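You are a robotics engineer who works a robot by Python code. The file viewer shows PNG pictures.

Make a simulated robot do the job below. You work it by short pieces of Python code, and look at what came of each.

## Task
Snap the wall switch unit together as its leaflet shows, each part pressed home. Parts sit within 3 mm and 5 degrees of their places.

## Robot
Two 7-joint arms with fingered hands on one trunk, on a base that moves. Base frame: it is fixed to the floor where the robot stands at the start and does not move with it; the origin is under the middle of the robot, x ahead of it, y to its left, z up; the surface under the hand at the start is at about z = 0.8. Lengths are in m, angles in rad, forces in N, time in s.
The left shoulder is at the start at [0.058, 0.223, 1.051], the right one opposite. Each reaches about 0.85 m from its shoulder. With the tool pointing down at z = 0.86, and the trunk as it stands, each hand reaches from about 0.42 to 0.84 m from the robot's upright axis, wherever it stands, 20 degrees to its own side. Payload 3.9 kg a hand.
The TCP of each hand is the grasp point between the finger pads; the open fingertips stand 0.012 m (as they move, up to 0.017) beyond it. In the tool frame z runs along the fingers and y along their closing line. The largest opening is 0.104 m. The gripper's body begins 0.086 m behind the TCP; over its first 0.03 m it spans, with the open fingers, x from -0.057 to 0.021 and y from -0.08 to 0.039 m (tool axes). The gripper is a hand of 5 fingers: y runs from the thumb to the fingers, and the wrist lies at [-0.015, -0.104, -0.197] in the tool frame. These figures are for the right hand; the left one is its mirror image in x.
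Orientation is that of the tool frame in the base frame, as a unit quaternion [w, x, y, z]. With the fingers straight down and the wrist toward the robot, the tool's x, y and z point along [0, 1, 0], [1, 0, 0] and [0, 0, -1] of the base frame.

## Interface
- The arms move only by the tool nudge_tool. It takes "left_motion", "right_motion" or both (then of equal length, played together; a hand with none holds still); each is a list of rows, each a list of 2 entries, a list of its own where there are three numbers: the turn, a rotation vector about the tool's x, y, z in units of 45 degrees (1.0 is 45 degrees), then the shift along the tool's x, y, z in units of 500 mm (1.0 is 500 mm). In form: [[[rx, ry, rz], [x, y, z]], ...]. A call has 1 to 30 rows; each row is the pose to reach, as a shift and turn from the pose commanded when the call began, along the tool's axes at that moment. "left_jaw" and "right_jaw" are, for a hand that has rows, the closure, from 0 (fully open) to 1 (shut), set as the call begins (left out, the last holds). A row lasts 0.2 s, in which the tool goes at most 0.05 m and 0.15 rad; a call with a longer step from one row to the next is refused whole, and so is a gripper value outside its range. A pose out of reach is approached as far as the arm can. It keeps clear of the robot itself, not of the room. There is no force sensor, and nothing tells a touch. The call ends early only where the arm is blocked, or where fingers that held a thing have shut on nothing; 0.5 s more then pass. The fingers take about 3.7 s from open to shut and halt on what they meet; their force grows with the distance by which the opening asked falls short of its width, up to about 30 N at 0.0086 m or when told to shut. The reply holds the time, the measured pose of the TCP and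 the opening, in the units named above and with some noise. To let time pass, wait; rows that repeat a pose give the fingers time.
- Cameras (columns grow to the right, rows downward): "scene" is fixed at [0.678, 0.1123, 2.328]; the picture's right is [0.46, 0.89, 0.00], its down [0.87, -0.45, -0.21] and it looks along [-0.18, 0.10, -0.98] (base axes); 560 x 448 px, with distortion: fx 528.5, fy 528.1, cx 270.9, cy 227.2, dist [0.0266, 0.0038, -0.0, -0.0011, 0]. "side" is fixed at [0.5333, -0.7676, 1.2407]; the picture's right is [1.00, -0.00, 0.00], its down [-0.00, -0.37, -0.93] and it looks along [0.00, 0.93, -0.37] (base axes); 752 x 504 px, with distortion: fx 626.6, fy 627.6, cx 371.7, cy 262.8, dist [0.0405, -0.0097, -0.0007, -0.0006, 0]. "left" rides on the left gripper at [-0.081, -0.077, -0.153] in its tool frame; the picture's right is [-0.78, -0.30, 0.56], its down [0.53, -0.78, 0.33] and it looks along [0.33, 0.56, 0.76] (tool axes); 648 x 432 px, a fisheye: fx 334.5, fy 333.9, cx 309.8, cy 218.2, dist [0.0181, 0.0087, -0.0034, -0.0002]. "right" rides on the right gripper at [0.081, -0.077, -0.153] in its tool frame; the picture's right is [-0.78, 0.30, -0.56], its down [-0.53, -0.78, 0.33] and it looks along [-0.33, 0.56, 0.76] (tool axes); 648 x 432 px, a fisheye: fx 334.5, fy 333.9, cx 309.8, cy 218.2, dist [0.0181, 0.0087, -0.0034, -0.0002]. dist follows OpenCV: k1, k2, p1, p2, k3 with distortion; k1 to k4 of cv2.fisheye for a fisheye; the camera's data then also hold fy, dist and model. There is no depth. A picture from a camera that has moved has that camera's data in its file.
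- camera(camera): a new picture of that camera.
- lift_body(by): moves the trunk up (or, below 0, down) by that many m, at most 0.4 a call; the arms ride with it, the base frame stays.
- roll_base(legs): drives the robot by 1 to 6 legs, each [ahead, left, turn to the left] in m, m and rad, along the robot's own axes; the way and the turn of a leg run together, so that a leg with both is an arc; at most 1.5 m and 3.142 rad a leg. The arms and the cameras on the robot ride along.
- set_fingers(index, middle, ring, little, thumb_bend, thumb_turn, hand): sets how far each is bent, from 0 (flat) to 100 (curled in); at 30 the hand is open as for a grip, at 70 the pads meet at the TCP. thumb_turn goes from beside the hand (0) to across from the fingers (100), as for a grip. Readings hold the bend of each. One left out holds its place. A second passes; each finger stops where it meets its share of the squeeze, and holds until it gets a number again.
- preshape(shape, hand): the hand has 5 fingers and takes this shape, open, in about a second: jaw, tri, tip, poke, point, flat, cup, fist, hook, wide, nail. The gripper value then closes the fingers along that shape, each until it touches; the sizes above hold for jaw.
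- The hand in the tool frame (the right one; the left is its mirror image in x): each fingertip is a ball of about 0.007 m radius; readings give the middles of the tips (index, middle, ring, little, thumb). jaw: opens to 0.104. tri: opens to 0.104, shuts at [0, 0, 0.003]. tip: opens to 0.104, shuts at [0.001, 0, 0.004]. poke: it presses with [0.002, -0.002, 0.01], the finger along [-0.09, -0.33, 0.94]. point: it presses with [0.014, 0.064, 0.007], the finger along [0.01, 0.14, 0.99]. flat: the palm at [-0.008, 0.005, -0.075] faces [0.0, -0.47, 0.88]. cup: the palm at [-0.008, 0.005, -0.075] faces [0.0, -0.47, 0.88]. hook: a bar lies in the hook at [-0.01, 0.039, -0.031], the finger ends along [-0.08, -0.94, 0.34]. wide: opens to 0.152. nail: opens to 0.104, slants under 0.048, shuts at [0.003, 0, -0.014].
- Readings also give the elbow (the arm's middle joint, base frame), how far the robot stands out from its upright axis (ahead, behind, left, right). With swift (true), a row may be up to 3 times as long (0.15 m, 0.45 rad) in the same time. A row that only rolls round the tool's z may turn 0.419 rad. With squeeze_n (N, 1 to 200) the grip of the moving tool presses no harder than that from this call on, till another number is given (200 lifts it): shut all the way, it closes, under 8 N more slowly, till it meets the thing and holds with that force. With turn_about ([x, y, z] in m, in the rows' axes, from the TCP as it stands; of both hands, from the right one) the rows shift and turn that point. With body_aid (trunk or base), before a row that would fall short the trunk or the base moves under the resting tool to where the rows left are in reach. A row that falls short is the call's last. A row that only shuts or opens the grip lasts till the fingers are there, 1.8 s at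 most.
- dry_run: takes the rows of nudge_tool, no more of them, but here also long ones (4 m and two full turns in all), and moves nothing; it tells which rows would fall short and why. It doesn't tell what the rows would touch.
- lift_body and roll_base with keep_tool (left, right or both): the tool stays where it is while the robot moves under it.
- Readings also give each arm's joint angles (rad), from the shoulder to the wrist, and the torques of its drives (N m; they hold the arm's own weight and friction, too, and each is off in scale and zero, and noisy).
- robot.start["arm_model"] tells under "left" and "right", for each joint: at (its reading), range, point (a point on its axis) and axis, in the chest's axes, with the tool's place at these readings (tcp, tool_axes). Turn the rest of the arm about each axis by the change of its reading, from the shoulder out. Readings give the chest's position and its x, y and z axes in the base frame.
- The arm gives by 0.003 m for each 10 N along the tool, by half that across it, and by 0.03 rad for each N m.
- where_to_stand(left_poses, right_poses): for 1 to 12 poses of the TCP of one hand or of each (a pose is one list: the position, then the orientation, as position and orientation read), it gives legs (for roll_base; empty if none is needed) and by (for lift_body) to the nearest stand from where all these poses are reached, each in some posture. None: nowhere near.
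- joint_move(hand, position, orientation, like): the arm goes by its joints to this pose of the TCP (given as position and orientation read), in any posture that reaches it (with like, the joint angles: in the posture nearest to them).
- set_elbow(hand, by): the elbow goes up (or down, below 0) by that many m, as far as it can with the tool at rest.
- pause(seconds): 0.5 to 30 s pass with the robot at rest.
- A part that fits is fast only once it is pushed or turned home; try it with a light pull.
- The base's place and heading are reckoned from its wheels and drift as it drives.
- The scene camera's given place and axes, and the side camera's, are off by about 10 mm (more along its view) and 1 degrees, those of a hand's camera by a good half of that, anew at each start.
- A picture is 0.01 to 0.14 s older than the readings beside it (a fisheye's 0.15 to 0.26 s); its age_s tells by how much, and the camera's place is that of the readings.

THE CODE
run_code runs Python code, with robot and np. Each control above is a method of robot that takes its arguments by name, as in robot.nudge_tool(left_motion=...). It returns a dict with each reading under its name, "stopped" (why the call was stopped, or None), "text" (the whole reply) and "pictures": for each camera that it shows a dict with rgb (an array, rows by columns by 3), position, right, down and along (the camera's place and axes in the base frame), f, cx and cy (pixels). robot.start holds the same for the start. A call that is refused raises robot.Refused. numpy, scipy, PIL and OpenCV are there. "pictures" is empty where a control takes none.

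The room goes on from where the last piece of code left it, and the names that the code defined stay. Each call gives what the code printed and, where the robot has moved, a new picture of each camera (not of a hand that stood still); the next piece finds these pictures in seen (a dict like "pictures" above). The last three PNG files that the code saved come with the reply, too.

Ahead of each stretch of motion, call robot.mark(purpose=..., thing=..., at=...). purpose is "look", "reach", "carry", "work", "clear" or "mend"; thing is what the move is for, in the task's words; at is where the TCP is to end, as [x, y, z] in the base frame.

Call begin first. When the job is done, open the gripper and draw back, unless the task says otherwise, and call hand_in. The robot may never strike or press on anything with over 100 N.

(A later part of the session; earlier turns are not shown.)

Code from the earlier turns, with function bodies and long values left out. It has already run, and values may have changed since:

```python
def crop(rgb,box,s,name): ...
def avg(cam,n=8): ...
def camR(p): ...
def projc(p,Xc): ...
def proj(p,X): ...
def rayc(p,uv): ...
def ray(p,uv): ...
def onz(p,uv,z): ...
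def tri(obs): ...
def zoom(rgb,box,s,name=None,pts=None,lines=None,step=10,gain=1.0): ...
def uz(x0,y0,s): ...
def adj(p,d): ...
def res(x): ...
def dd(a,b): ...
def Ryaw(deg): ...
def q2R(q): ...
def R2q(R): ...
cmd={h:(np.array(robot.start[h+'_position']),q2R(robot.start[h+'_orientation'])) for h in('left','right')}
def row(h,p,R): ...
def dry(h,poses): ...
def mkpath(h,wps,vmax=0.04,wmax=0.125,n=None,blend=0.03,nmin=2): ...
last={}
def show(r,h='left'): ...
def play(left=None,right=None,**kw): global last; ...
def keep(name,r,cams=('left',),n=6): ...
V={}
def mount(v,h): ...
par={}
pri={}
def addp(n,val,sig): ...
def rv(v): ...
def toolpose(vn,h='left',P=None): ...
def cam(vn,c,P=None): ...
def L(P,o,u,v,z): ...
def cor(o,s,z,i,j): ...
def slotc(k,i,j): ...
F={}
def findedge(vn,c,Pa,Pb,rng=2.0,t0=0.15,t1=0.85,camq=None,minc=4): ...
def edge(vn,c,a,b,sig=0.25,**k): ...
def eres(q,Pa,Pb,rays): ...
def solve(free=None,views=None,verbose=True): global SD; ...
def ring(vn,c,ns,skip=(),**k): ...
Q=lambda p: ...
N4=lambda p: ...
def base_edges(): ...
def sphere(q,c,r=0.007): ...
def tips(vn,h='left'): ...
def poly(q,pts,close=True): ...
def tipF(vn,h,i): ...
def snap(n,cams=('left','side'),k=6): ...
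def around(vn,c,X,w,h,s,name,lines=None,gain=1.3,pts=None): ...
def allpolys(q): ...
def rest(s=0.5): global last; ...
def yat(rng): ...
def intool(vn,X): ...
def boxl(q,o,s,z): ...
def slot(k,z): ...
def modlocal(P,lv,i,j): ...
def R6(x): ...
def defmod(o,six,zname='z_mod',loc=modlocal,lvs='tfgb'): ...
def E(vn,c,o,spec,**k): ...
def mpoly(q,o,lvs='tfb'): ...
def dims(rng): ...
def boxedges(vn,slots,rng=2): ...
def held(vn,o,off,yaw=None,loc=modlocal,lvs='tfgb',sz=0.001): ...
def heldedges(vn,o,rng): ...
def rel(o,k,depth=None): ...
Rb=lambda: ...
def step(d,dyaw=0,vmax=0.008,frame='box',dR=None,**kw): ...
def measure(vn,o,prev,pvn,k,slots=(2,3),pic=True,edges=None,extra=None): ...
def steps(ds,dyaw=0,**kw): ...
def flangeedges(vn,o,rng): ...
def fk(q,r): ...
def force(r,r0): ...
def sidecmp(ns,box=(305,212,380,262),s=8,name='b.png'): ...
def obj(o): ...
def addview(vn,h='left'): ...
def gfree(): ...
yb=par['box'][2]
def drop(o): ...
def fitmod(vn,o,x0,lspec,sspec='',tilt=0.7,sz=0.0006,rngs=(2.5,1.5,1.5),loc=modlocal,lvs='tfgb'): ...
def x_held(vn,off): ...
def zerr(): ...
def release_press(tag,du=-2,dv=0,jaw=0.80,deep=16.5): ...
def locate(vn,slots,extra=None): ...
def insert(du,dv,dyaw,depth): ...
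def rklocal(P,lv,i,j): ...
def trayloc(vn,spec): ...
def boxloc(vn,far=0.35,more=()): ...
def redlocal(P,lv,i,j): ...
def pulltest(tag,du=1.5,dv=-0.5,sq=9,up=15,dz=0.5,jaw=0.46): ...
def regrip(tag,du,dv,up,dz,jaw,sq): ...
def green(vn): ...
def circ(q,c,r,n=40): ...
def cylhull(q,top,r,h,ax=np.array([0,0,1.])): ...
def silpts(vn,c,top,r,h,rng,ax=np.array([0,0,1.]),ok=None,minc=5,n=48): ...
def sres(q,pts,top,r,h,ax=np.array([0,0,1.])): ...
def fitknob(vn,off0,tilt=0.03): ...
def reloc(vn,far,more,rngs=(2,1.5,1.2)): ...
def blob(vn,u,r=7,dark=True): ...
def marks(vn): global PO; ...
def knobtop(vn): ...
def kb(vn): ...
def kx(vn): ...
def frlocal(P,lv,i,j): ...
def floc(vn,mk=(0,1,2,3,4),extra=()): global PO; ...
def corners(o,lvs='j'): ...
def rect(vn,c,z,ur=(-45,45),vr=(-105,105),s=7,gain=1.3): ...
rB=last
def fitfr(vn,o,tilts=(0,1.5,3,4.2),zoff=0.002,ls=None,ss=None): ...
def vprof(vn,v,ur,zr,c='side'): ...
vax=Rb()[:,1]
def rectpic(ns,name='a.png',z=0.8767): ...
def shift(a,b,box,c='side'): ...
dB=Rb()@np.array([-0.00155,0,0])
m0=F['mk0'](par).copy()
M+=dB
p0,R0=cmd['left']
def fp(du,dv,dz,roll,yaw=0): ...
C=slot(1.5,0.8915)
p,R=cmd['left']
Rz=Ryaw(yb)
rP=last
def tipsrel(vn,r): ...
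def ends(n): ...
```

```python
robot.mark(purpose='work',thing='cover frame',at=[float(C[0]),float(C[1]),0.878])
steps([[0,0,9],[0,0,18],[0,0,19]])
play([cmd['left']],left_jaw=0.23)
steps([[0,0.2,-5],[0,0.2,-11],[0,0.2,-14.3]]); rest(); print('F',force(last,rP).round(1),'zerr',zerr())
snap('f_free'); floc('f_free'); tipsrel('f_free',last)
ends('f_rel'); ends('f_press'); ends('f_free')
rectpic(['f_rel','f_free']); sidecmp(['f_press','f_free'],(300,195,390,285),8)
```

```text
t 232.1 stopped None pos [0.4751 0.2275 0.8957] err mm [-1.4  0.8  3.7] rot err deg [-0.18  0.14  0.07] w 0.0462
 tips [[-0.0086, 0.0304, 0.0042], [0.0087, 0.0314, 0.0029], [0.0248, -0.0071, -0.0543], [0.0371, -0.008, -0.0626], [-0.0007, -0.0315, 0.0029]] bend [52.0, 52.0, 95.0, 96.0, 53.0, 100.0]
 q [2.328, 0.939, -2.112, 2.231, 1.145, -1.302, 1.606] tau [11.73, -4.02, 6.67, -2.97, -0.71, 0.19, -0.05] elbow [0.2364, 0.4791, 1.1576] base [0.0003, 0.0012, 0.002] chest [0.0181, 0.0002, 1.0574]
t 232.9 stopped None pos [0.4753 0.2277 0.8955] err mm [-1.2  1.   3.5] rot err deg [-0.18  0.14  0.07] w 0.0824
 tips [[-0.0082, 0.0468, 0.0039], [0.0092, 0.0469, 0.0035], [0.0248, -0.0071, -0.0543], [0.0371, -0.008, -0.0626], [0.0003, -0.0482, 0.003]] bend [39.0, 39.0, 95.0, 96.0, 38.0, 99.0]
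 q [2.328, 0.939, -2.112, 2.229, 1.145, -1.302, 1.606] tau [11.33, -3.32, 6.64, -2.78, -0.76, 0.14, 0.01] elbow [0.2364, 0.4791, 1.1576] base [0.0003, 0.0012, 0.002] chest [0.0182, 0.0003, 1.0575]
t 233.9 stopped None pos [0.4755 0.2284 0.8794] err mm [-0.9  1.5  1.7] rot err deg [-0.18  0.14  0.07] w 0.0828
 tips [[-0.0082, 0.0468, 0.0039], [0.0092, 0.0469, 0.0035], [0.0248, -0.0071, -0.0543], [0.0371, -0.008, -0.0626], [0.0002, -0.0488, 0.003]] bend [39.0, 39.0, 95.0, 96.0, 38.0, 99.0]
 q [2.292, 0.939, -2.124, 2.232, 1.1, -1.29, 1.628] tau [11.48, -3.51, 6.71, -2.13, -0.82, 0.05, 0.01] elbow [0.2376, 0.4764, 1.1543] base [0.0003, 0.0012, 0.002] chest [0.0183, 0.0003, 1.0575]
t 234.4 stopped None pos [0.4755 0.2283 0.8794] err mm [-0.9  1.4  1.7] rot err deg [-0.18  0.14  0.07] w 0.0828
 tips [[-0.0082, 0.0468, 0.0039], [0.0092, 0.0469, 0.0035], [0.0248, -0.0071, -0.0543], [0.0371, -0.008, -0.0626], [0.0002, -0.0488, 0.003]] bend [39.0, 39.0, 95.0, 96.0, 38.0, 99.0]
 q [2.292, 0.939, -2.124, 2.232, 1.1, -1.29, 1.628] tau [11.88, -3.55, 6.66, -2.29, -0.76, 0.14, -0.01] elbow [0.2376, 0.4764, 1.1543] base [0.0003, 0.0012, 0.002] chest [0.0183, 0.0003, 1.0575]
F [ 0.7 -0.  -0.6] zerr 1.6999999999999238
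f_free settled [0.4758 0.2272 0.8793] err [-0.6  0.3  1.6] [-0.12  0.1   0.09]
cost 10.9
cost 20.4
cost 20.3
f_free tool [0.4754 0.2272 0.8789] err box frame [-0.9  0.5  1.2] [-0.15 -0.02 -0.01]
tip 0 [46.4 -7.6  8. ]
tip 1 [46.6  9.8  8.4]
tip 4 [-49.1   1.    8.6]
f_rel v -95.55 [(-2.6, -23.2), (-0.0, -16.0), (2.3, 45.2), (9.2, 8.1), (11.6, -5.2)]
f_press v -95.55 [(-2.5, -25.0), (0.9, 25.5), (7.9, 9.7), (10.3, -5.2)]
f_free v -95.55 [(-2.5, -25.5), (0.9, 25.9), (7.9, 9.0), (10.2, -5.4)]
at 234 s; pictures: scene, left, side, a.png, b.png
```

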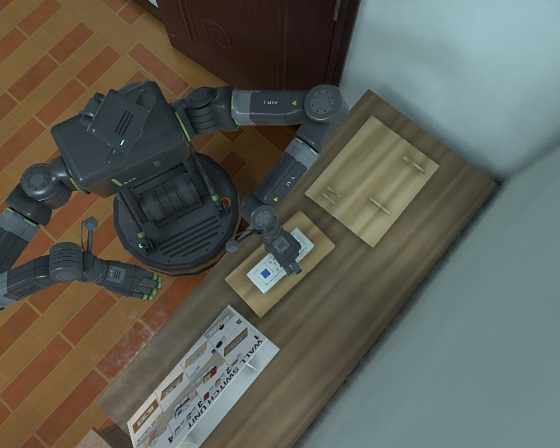

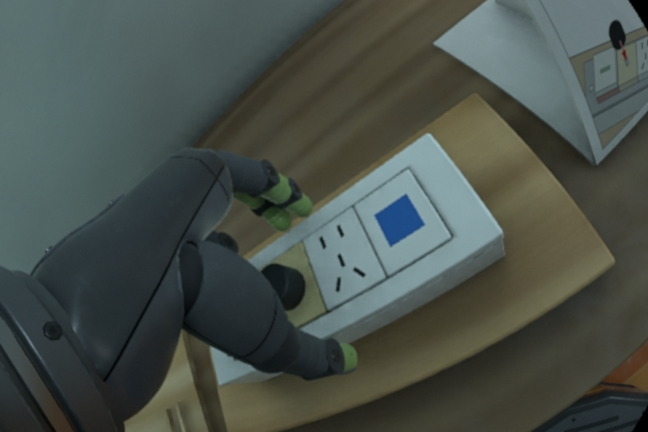

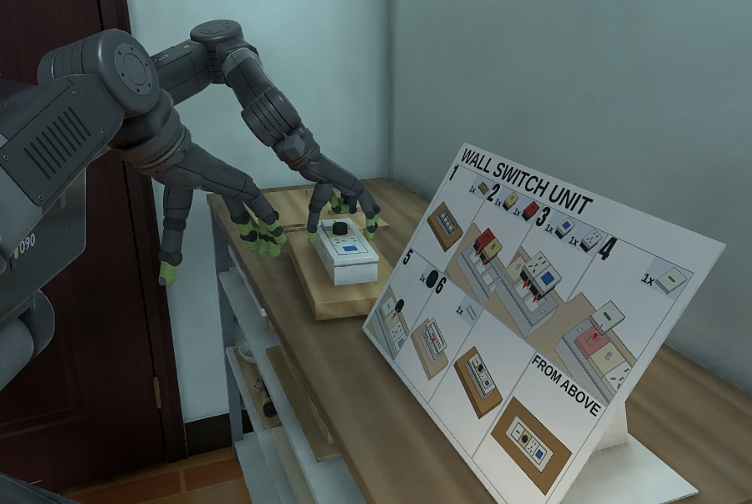

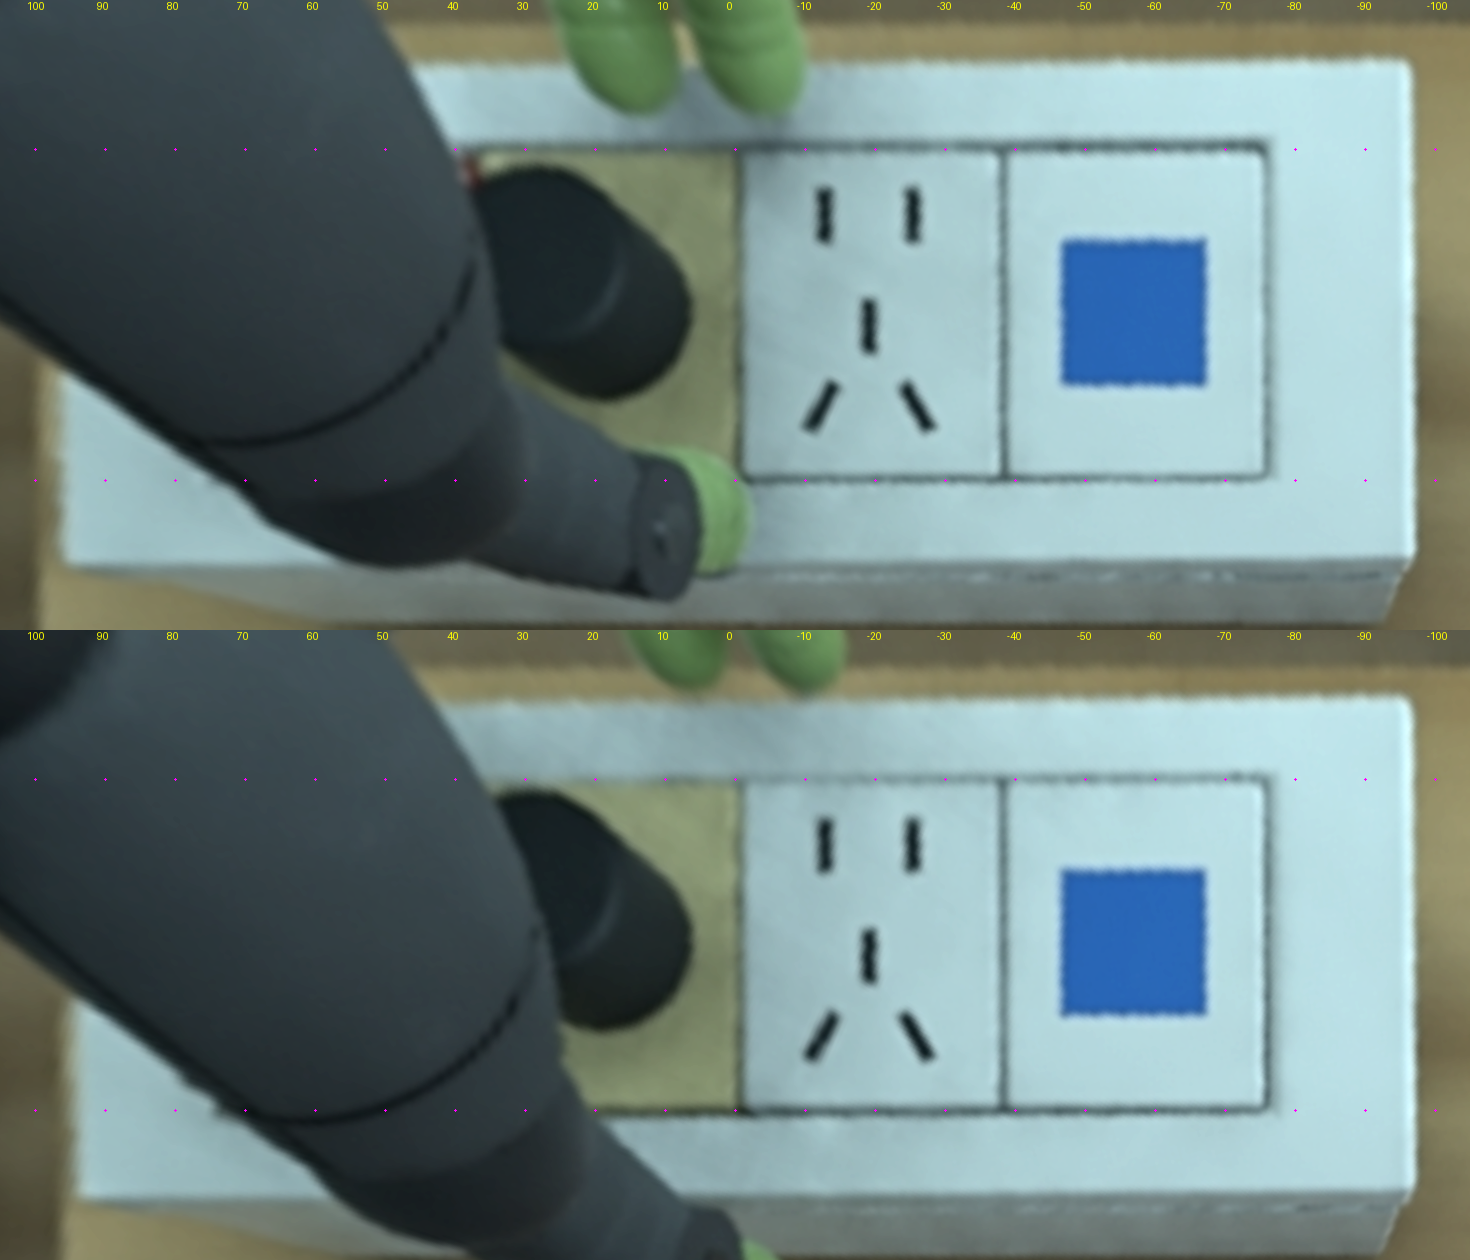

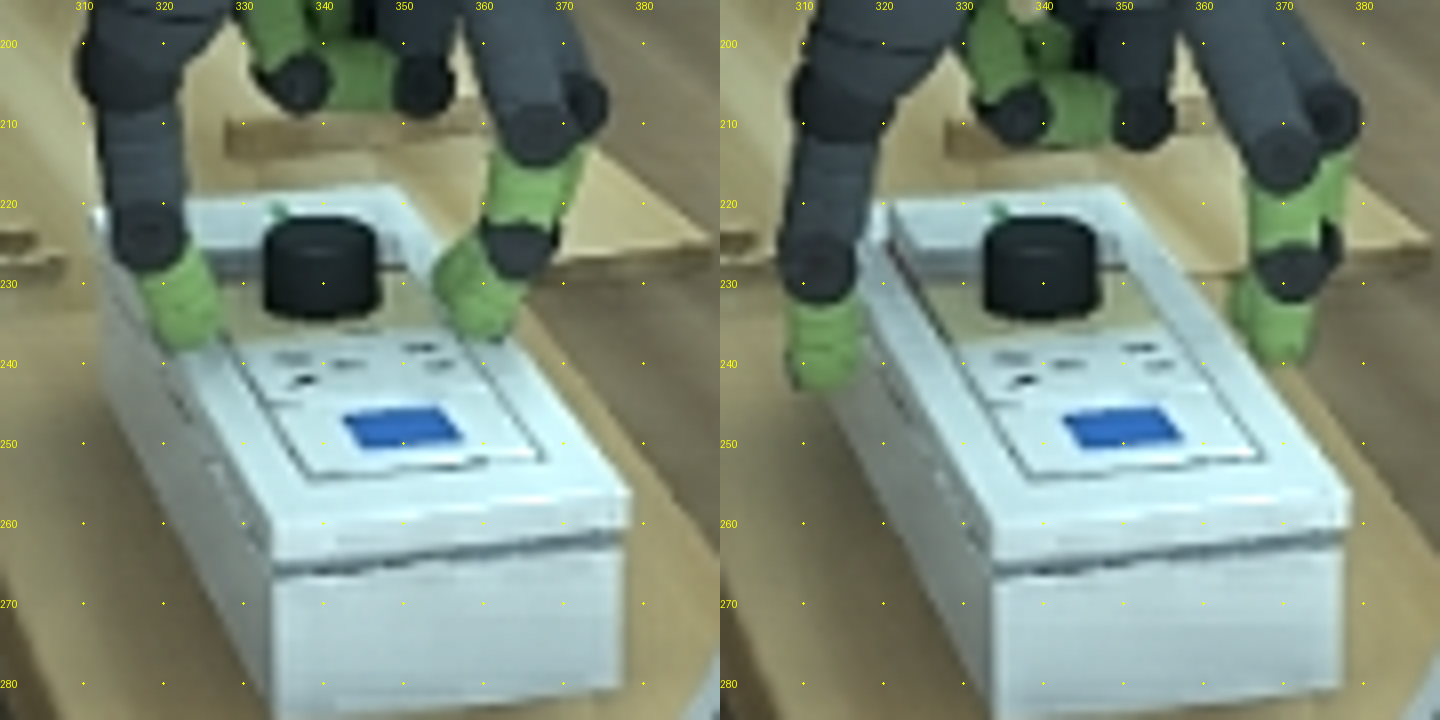

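```python
steps([[0.6,-0.1,-0.8]]*4,left_jaw=1.0,squeeze_n=9); rest(); rG=last; print('F',force(last,rP).round(1),'zerr',zerr())
snap('f_regrip'); floc('f_regrip')
steps([[0,0,1.2],[0,0,2.2]]); rest(); print('F',force(last,rG).round(1),force(last,rP).round(1),'zerr',zerr())
snap('f_pull'); floc('f_pull')
ends('f_free'); ends('f_regrip'); ends('f_pull')
for nm,bx in dict(knob=(331,223,349,236),blue=(340,243,361,251),frame=(332,254,380,263),boxNR=(328,270,342,289),bdNR=(308,296,330,324)).items(): print(nm,shift('f_free','f_regrip',bx),shift('f_free','f_pull',bx))
rectpic(['f_regrip','f_pull']); sidecmp(['f_regrip','f_pull'],(300,195,390,285),8)
```

```text
t 235.7 stopped None pos [0.4758 0.229  0.8779] err mm [-1.2  2.   1. ] rot err deg [-0.18  0.14  0.07] w 0.0679
 tips [[-0.0087, 0.0423, 0.0039], [0.0095, 0.0403, 0.0039], [0.0247, -0.007, -0.0578], [0.0359, -0.008, -0.0654], [-0.0004, -0.0407, 0.0028]] bend [43.0, 44.0, 97.0, 98.0, 45.0, 99.0]
 q [2.288, 0.939, -2.124, 2.231, 1.096, -1.288, 1.628] tau [11.83, -3.24, 6.87, -2.16, -0.63, 0.13, -0.03] elbow [0.2376, 0.4764, 1.1543] base [0.0003, 0.0012, 0.002] chest [0.0185, 0.0003, 1.0575]
t 236.2 stopped None pos [0.476  0.2292 0.8779] err mm [-1.   2.2  1. ] rot err deg [0.05 0.25 0.07] w 0.0675
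 tips [[-0.0097, 0.0417, 0.0049], [0.0073, 0.0408, 0.0038], [0.025, -0.0084, -0.063], [0.0357, -0.0077, -0.068], [-0.0004, -0.0407, 0.0028]] bend [44.0, 44.0, 100.0, 100.0, 44.0, 99.0]
 q [2.288, 0.939, -2.124, 2.229, 1.098, -1.288, 1.628] tau [11.88, -3.88, 6.74, -1.85, -0.49, 0.2, -0.07] elbow [0.2376, 0.4764, 1.1543] base [0.0003, 0.0012, 0.002] chest [0.0186, 0.0004, 1.0575]
F [ 2.3  0.5 -1.2] zerr 1.0000000000000009
f_regrip settled [0.4763 0.2281 0.8785] err [-0.7  1.2  1.6] [0.05 0.17 0.05]
cost 12.6
cost 25.7
cost 25.5
f_regrip tool [0.4766 0.2274 0.8779] err box frame [-0.2  0.5  1. ] [-0.13 -0.   -0.02]
t 236.9 stopped None pos [0.4761 0.2293 0.8784] err mm [-0.9  2.3 -0.7] rot err deg [-0.09  0.07  0.23] w 0.0676
 tips [[-0.0097, 0.0417, 0.0049], [0.0073, 0.0408, 0.0038], [0.0247, -0.0066, -0.0647], [0.0369, -0.006, -0.0704], [-0.0004, -0.0407, 0.0028]] bend [44.0, 44.0, 100.0, 100.0, 44.0, 99.0]
 q [2.29, 0.941, -2.122, 2.229, 1.101, -1.288, 1.623] tau [13.3, -2.81, 7.52, -2.64, -0.99, -0.03, -0.08] elbow [0.239, 0.4804, 1.1522] base [0.0003, 0.0012, 0.002] chest [0.0191, -0.0004, 1.0579]
t 237.4 stopped None pos [0.4764 0.2289 0.8791] err mm [-0.6  1.9  0. ] rot err deg [-0.09  0.07  0.23] w 0.0676
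 tips [[-0.0097, 0.0417, 0.0049], [0.0073, 0.0408, 0.0038], [0.0248, -0.0045, -0.0656], [0.0376, -0.0052, -0.0711], [-0.0004, -0.0407, 0.0028]] bend [44.0, 44.0, 100.0, 100.0, 44.0, 99.0]
 q [2.29, 0.941, -2.122, 2.229, 1.101, -1.288, 1.623] tau [13.35, -2.97, 7.65, -2.74, -1.07, -0.12, -0.06] elbow [0.239, 0.4804, 1.1522] base [0.0003, 0.0012, 0.002] chest [0.0191, -0.0004, 1.058]
F [-0.8 -1.8 -3.4] [ 1.4 -1.3 -4.5] zerr 0.0
f_pull settled [0.4774 0.2278 0.8793] err [0.4 0.8 0.2] [-0.    0.08  0.17]
cost 12.0
cost 16.3
cost 16.3
f_pull tool [0.4768 0.2276 0.8784] err box frame [-0.   0.6 -0.7] [-0.14 -0.04  0.04]
f_free v -95.55 [(-2.5, -25.5), (0.9, 25.9), (7.9, 9.0), (10.2, -5.4)]
f_regrip v -95.55 [(-2.5, -25.7), (0.9, 25.5), (7.9, 9.3), (10.2, -5.4)]
f_pull v -95.55 [(-2.5, -25.5), (0.9, 26.0), (7.9, 8.9), (10.2, -5.5)]
knob [0.   0.01] [-0.01  0.01]
blue [0.   0.01] [0.   0.01]
frame [-0.02 -0.02] [-0.01 -0.  ]
boxNR [0.   0.02] [0.   0.02]
bdNR [ 0.01 -0.01] [ 0.01 -0.01]
at 237 s; pictures: scene, left, side, a.png, b.png
```

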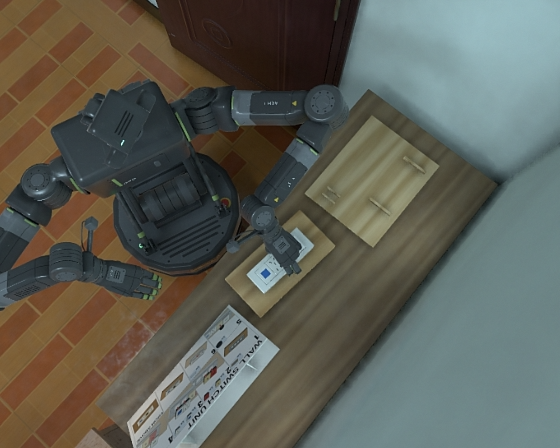

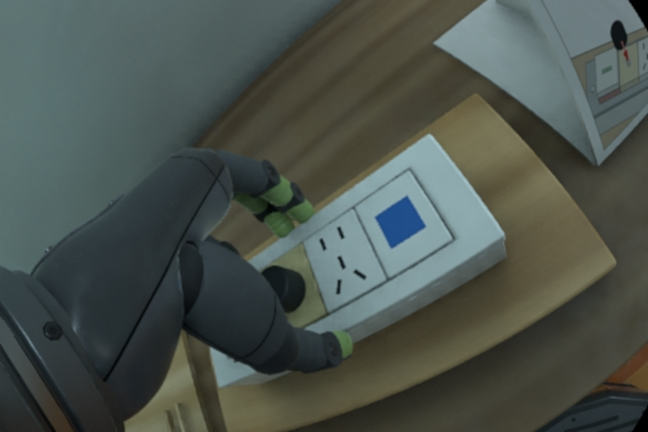

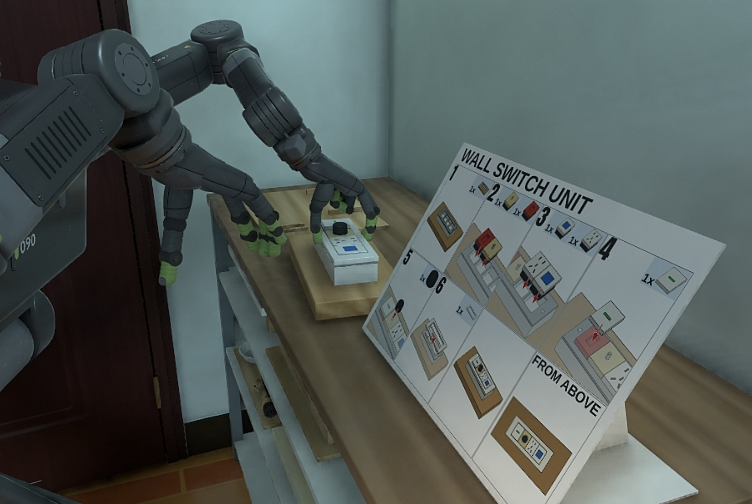

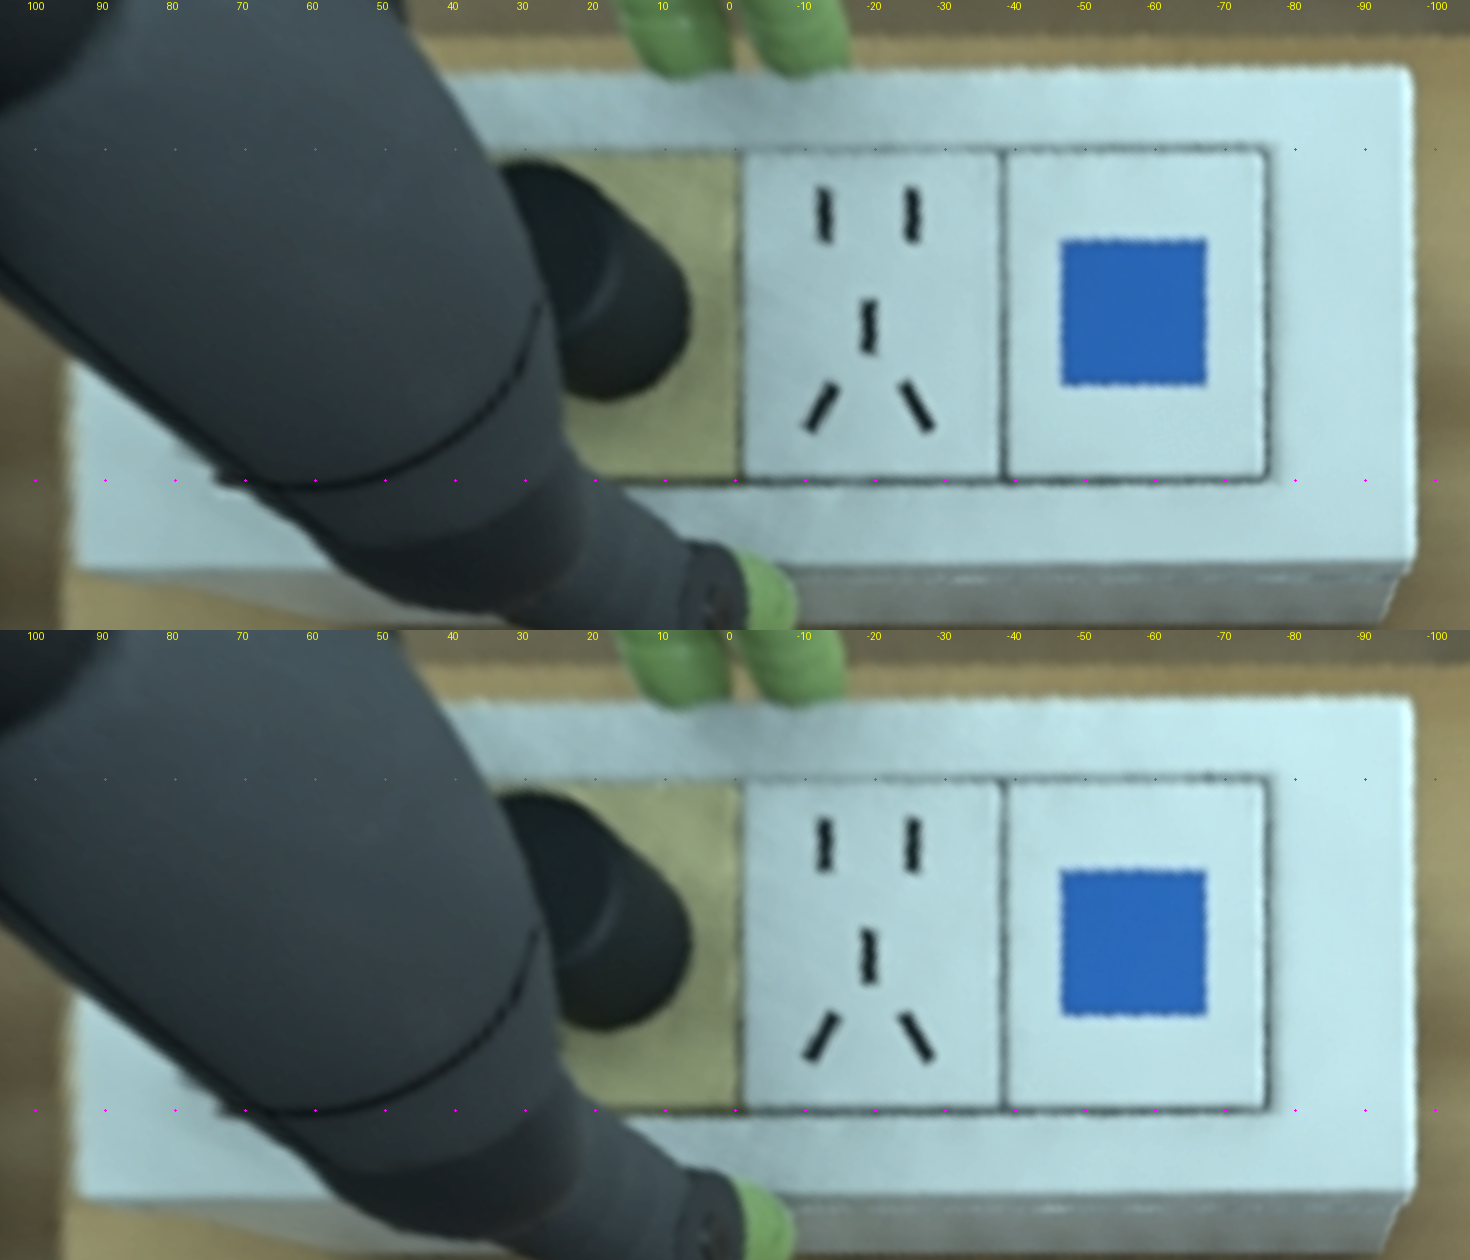

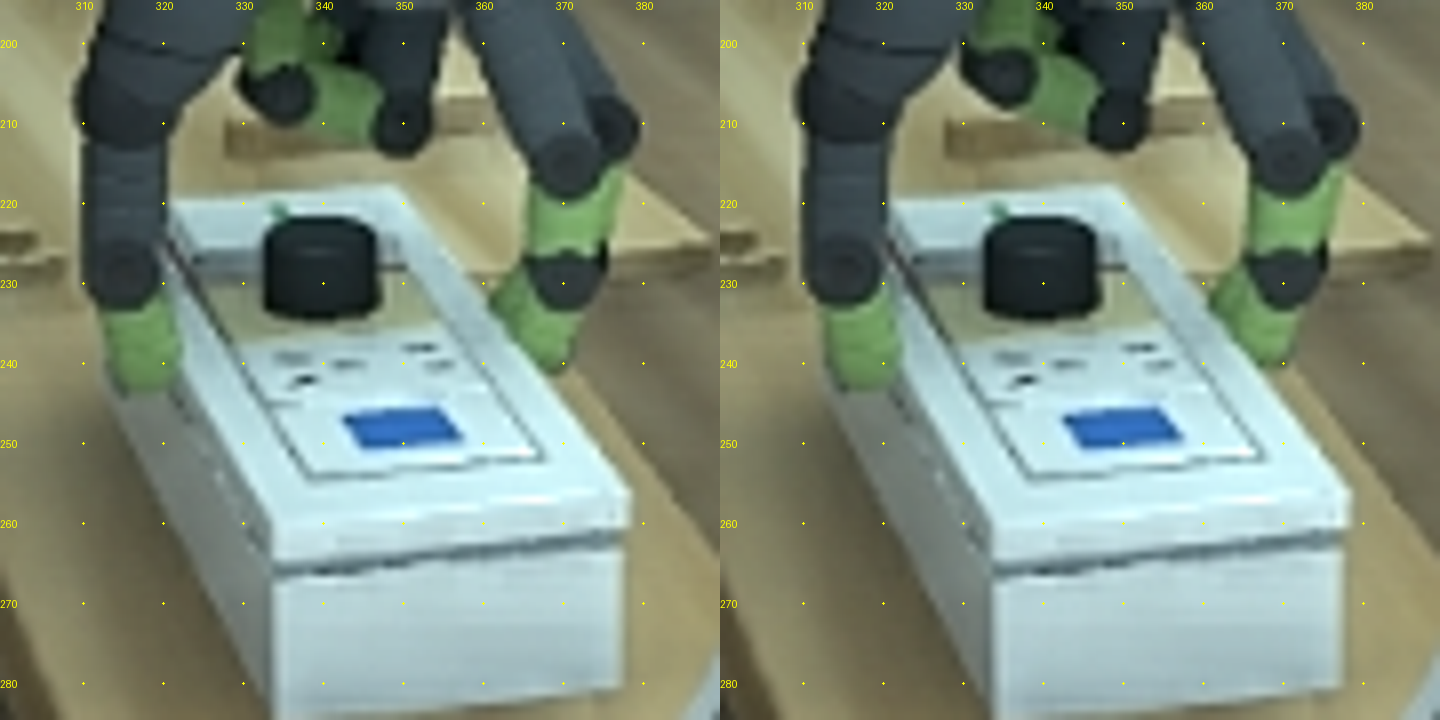

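```python
p,R=cmd['left']; end=slot(1.5,0.995)+Rb()@np.array([-0.055,0.115,0])
robot.mark(purpose='clear',thing='cover frame',at=[float(x) for x in end])
path=[(p+[0,0,-0.0012],R),(p+[0,0,-0.0012],R),(p,R)]+mkpath('left',[(p+[0,0,0.06],R),(end,R)],vmax=0.035,blend=0.02)
d=dry('left',path); print(d if isinstance(d,str) else (d or {}).get('text','')[:200])
play(path,left_jaw=0.0,squeeze_n=200); rest()
snap('final',cams=('left','side','scene'))
ends('f_pull'); ends('final'); print('green',green('f_in4'),green('final'),'knob',knobtop('f_lift'),knobtop('final'))
for nm,bx in dict(knob=(331,223,349,236),blue=(340,243,361,251),frame=(332,254,380,263),bdNR=(308,296,330,324)).items(): print(nm,shift('f_free','final',bx))
around('final','left',slot(1.5,0.8767),260,220,5,'a.png',gain=1.2)
around('final','side',slot(1.5,0.8767),100,100,9,'b.png',gain=1.2)
zoom(V['final']['side']['rgb'],(355,135,735,490),4,'c.png',step=0,gain=1.7)
```

```text
every row is in reach
left fingertips at the last pose, as now bent (base frame): [[0.433, 0.326, 0.993], [0.429, 0.342, 0.993], [0.38, 0.346, 1.061], [0.376, 0.358, 1.067], [0.352, 0.313, 0.993]]
t 240.5 stopped None pos [0.3924 0.3241 0.996 ] err mm [-0.1  1.2  1. ] rot err deg [-0.18  0.14  0.23] w 0.0968
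 tips [[-0.0097, 0.0584, 0.0032], [0.0081, 0.0587, 0.0039], [0.0252, -0.0076, -0.0561], [0.0357, -0.0082, -0.0625], [-0.0003, -0.0593, 0.002]] bend [31.0, 30.0, 95.0, 96.0, 34.0, 97.0]
 q [2.653, 1.388, -1.962, 2.342, 1.438, -1.588, 1.164] tau [6.01, -8.38, 5.94, -3.56, -0.79, 0.59, 0.03] elbow [0.1119, 0.543, 1.1082] base [0.0003, 0.0012, 0.002] chest [0.0192, 0.0001, 1.0586]
t 241.1 stopped None pos [0.3928 0.3236 0.996 ] err mm [0.3 0.7 1. ] rot err deg [-0.18  0.14  0.23] w 0.0968
 tips [[-0.0097, 0.0584, 0.0032], [0.0081, 0.0587, 0.0039], [0.0252, -0.0076, -0.0561], [0.0357, -0.0082, -0.0625], [-0.0003, -0.0593, 0.002]] bend [31.0, 30.0, 95.0, 96.0, 34.0, 97.0]
 q [2.653, 1.384, -1.962, 2.342, 1.438, -1.587, 1.166] tau [6.44, -8.23, 6.05, -3.32, -0.74, 0.49, -0.02] elbow [0.1119, 0.543, 1.1082] base [0.0003, 0.0012, 0.002] chest [0.0192, 0.0001, 1.0586]
final settled [0.3925 0.3216 0.9961] err [ 0.  -1.4  1.1] [-0.14  0.1   0.15]
f_pull v -95.55 [(-2.5, -25.5), (0.9, 26.0), (7.9, 8.9), (10.2, -5.5)]
final v -95.55 [(-2.5, -25.6), (0.9, 25.8), (8.1, 11.0), (10.4, -4.0)]
green [334.2959 220.8639] [334.3208 220.8352] knob [np.float64(221.5), np.float64(234.84)] [np.float64(221.5), np.float64(234.86)]
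knob [0.   0.05]
blue [0.02 0.02]
frame [-0.06 -0.07]
bdNR [-0.01 -0.01]
a.png zoom 338 69 5
b.png zoom 292 186 9
at 243 s; pictures: scene, left, side, a.png, b.png, c.png
```

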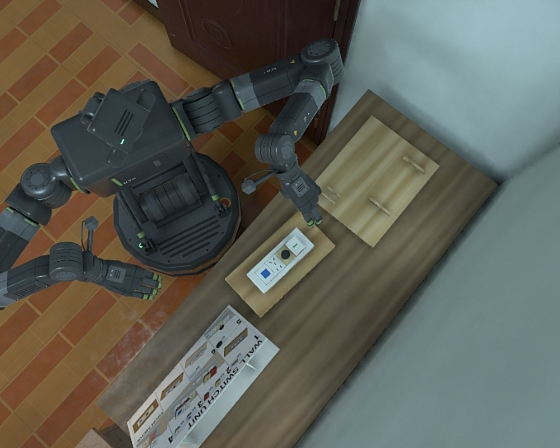

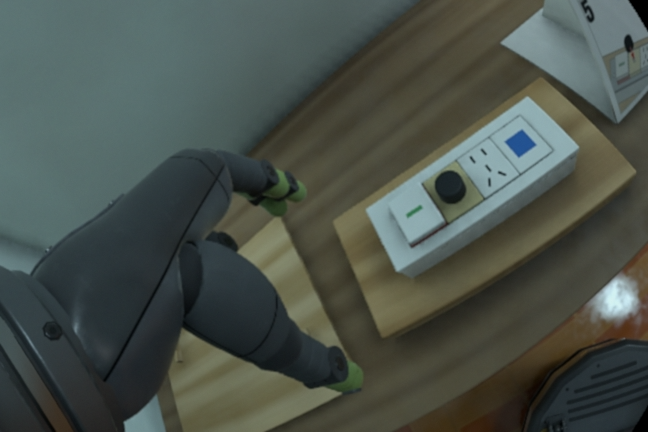

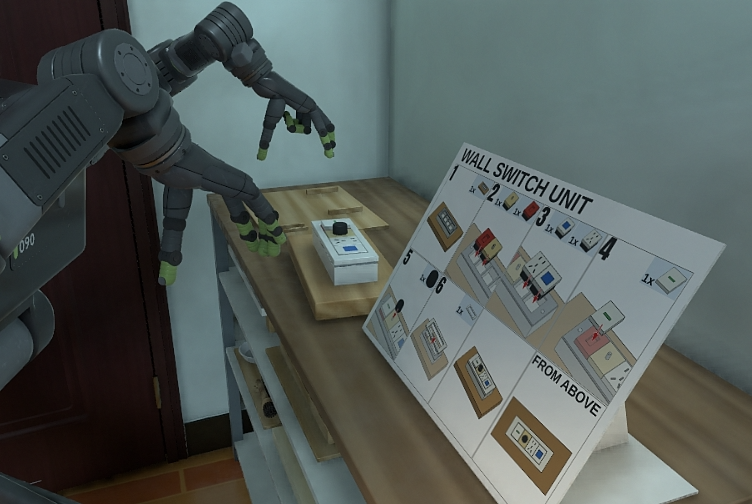

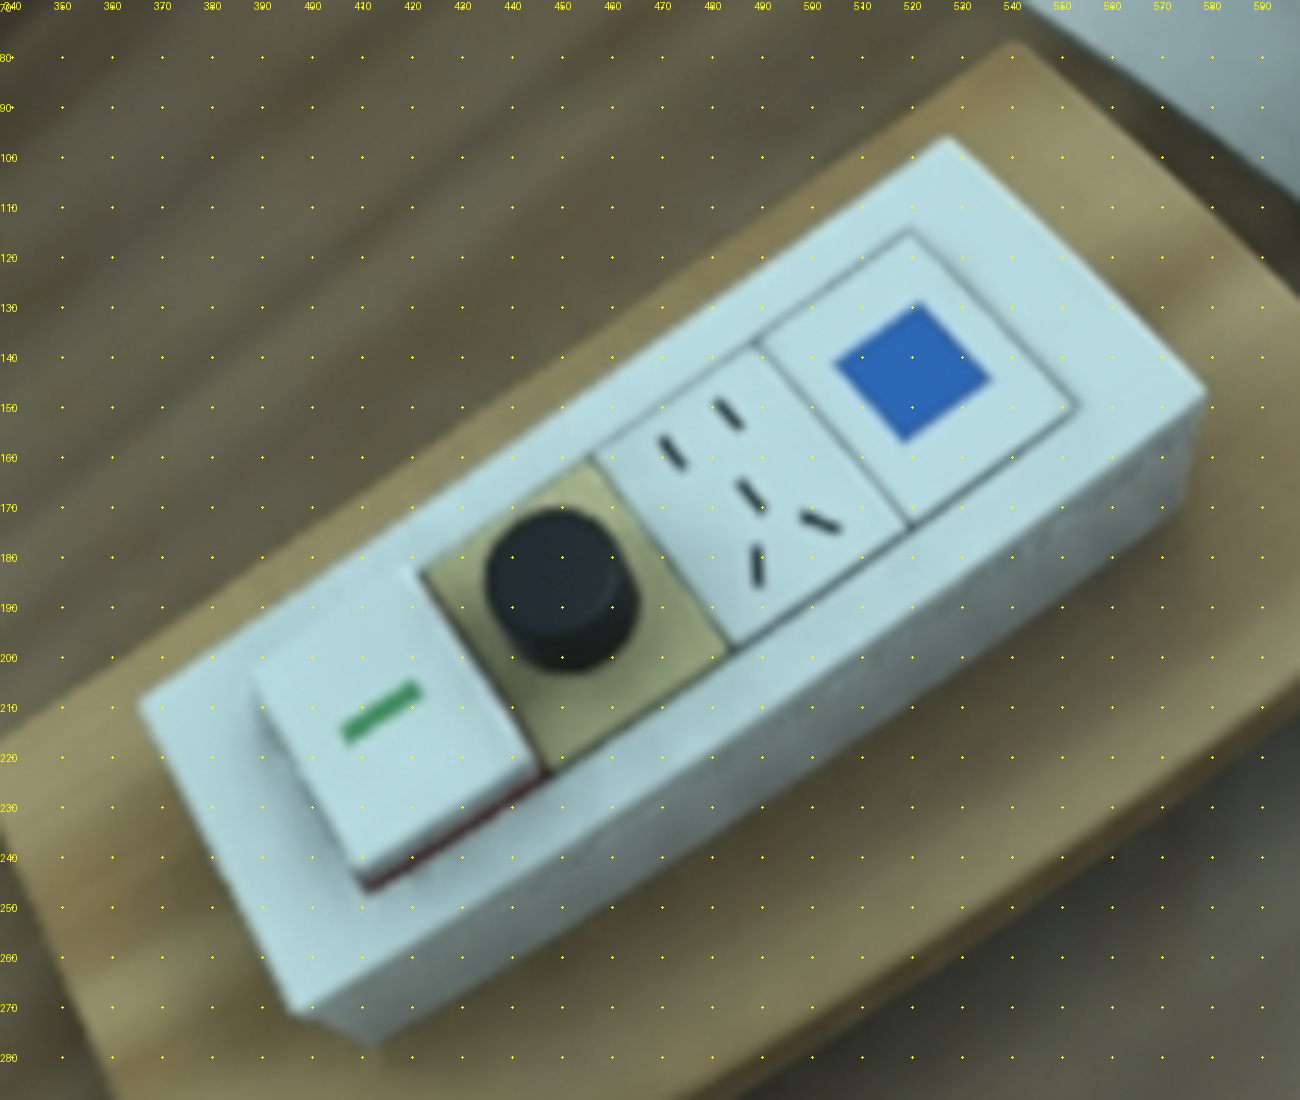

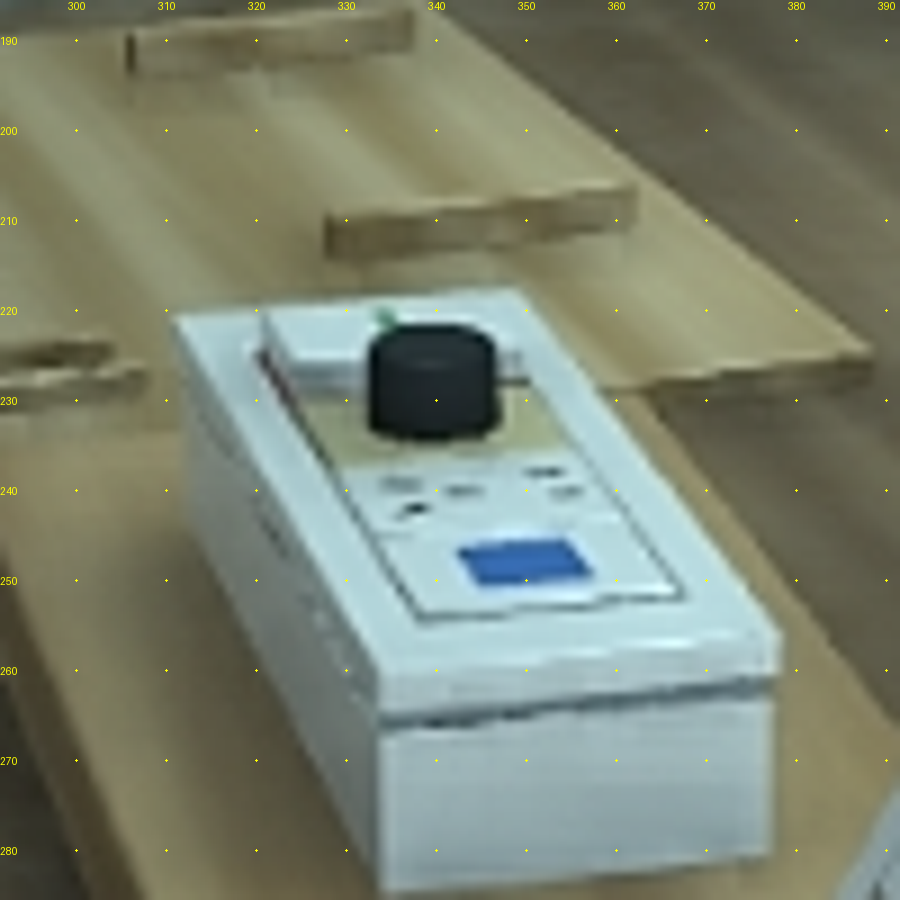

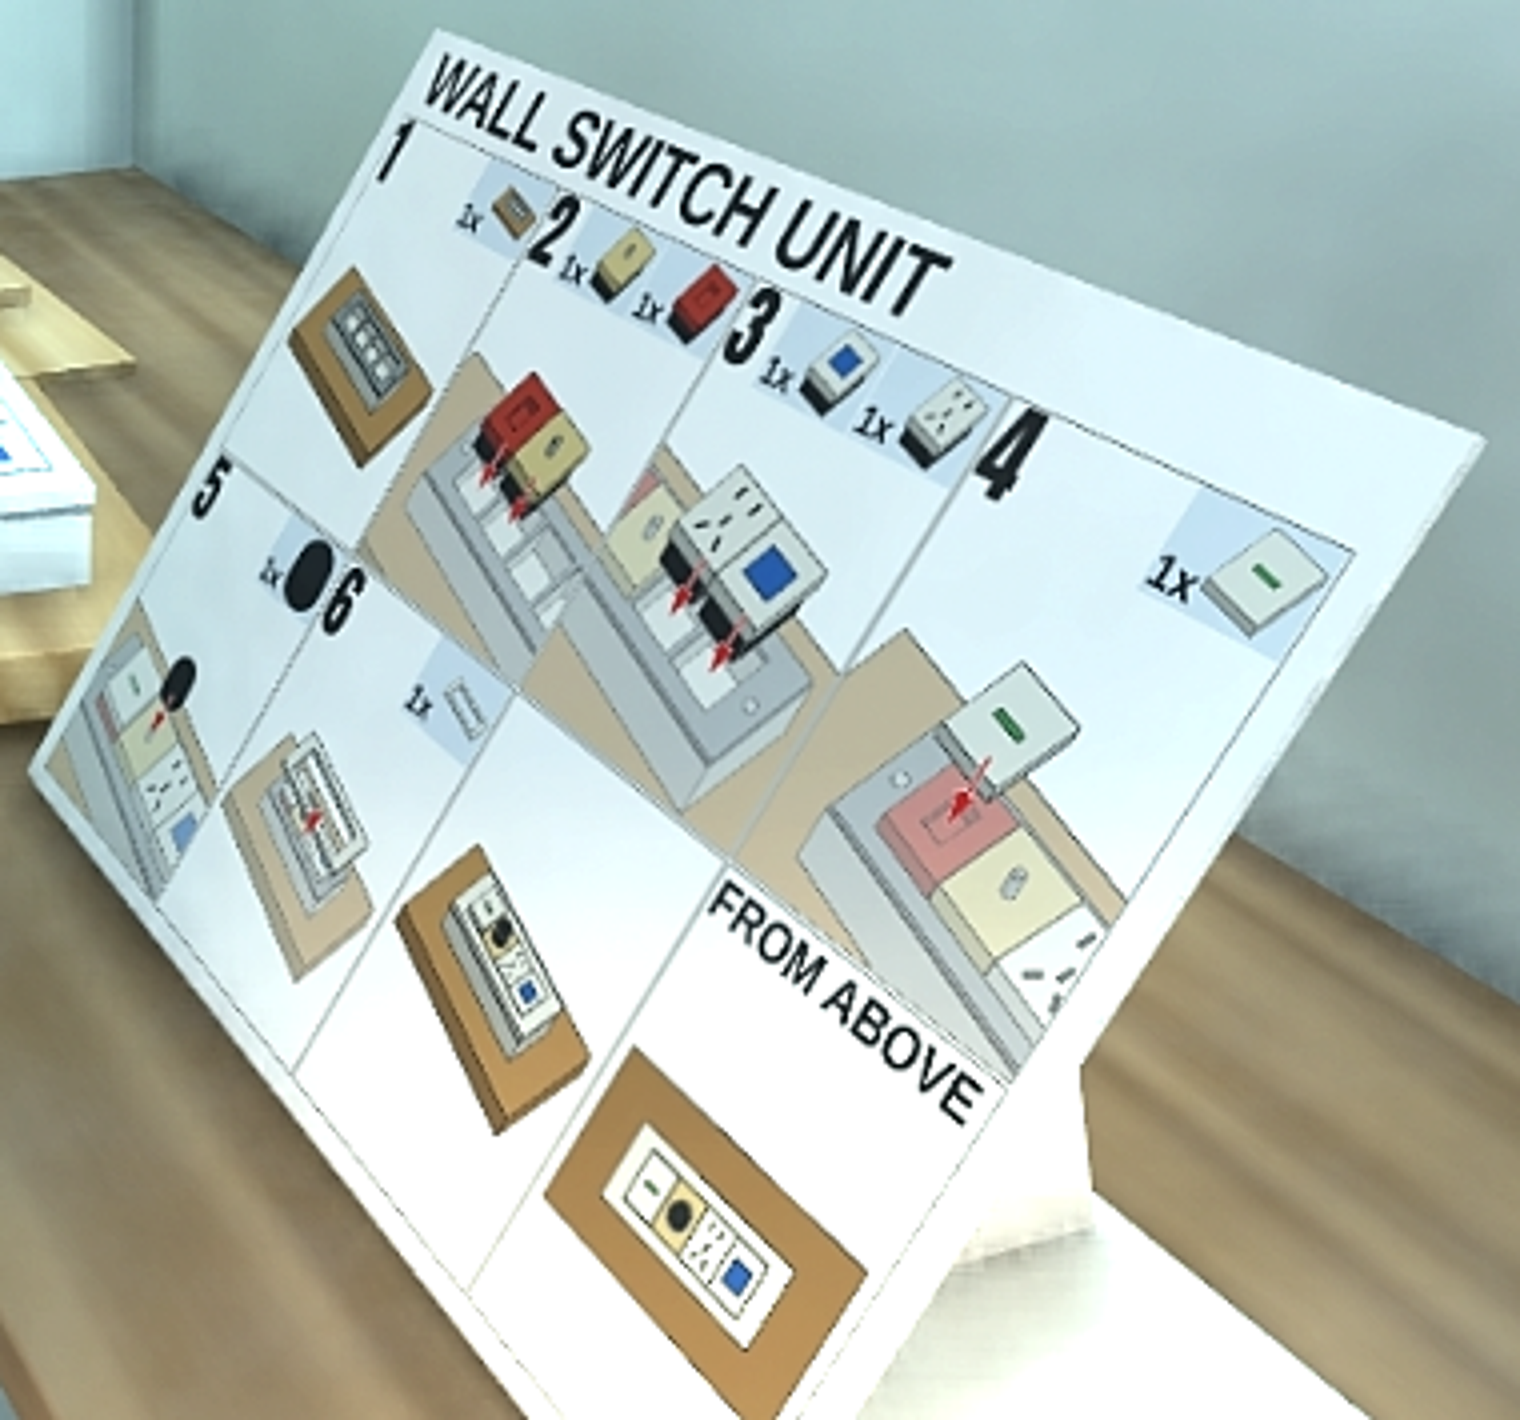

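```python
floc('final',extra=[('bdNL','bdFL',.1,.9),('bdFR','bdFL',.85,.98)])
c=slot(1.5,0.8757)
fitmod('final','ff',[*c,yb,0,0],'tpp-tpm,.05,.95 tpm-tmm,.05,.95 tpp-tmp,.05,.95 tmp-tmm,.05,.95','tpp-tpm,.05,.95 bpm-bmm,.05,.95 tmp-tmm,.05,.95',tilt=2,sz=0.0015,rngs=(2,1.5,1.2),loc=frlocal,lvs='tbij'); rel('ff',1.5,0.0082)
rectpic(['final'])
```

```text
cost 13.9
cost 17.9
cost 17.9
final tool [0.3919 0.3222 0.9955] err box frame [-0.8 -0.6  0.5] [-0.01  0.11  0.01]
cost 44.4
cost 45.0
cost 31.3
ff in tool [-115.    56.5  120.8]
top rel [ 0.7 -0.3  7.3] bottom rel [ 0.8 -0.2 -0.9] yaw 0.41 tilt [ 0.13 -0.35]
at 243 s; pictures: a.png
```

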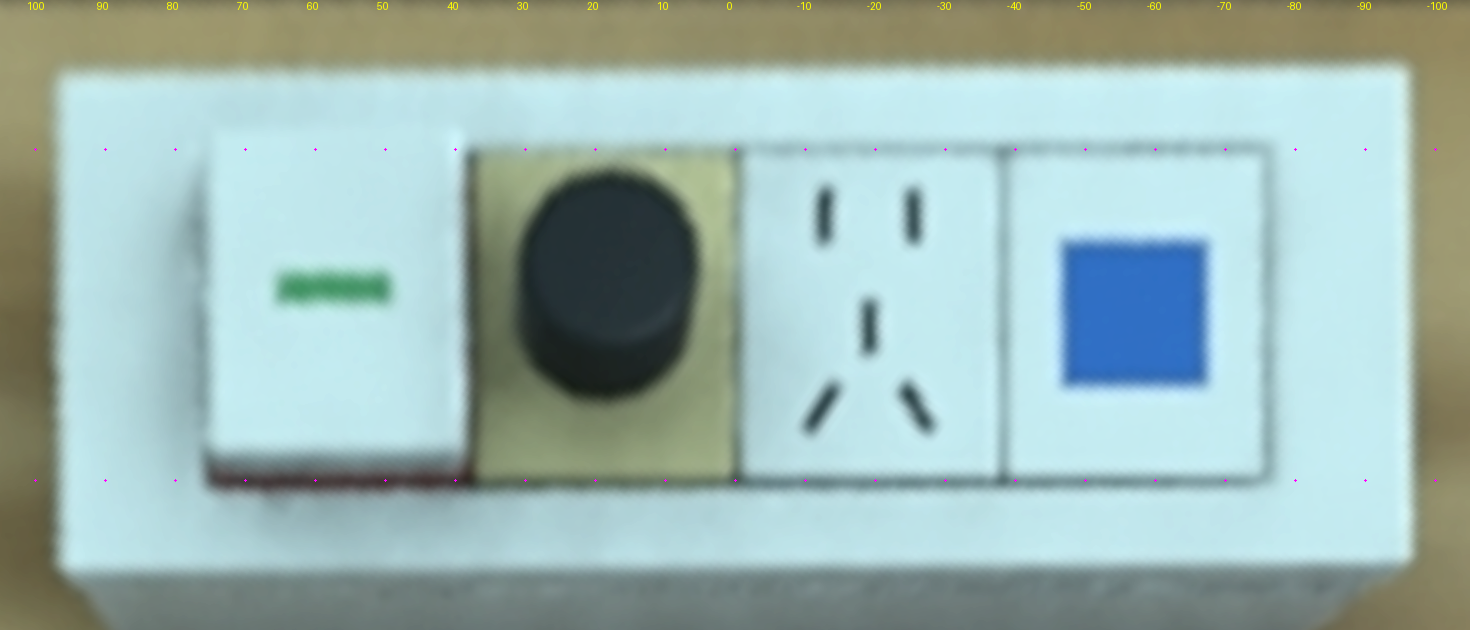

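Request:
hand_in()

```text
Handed in.
```

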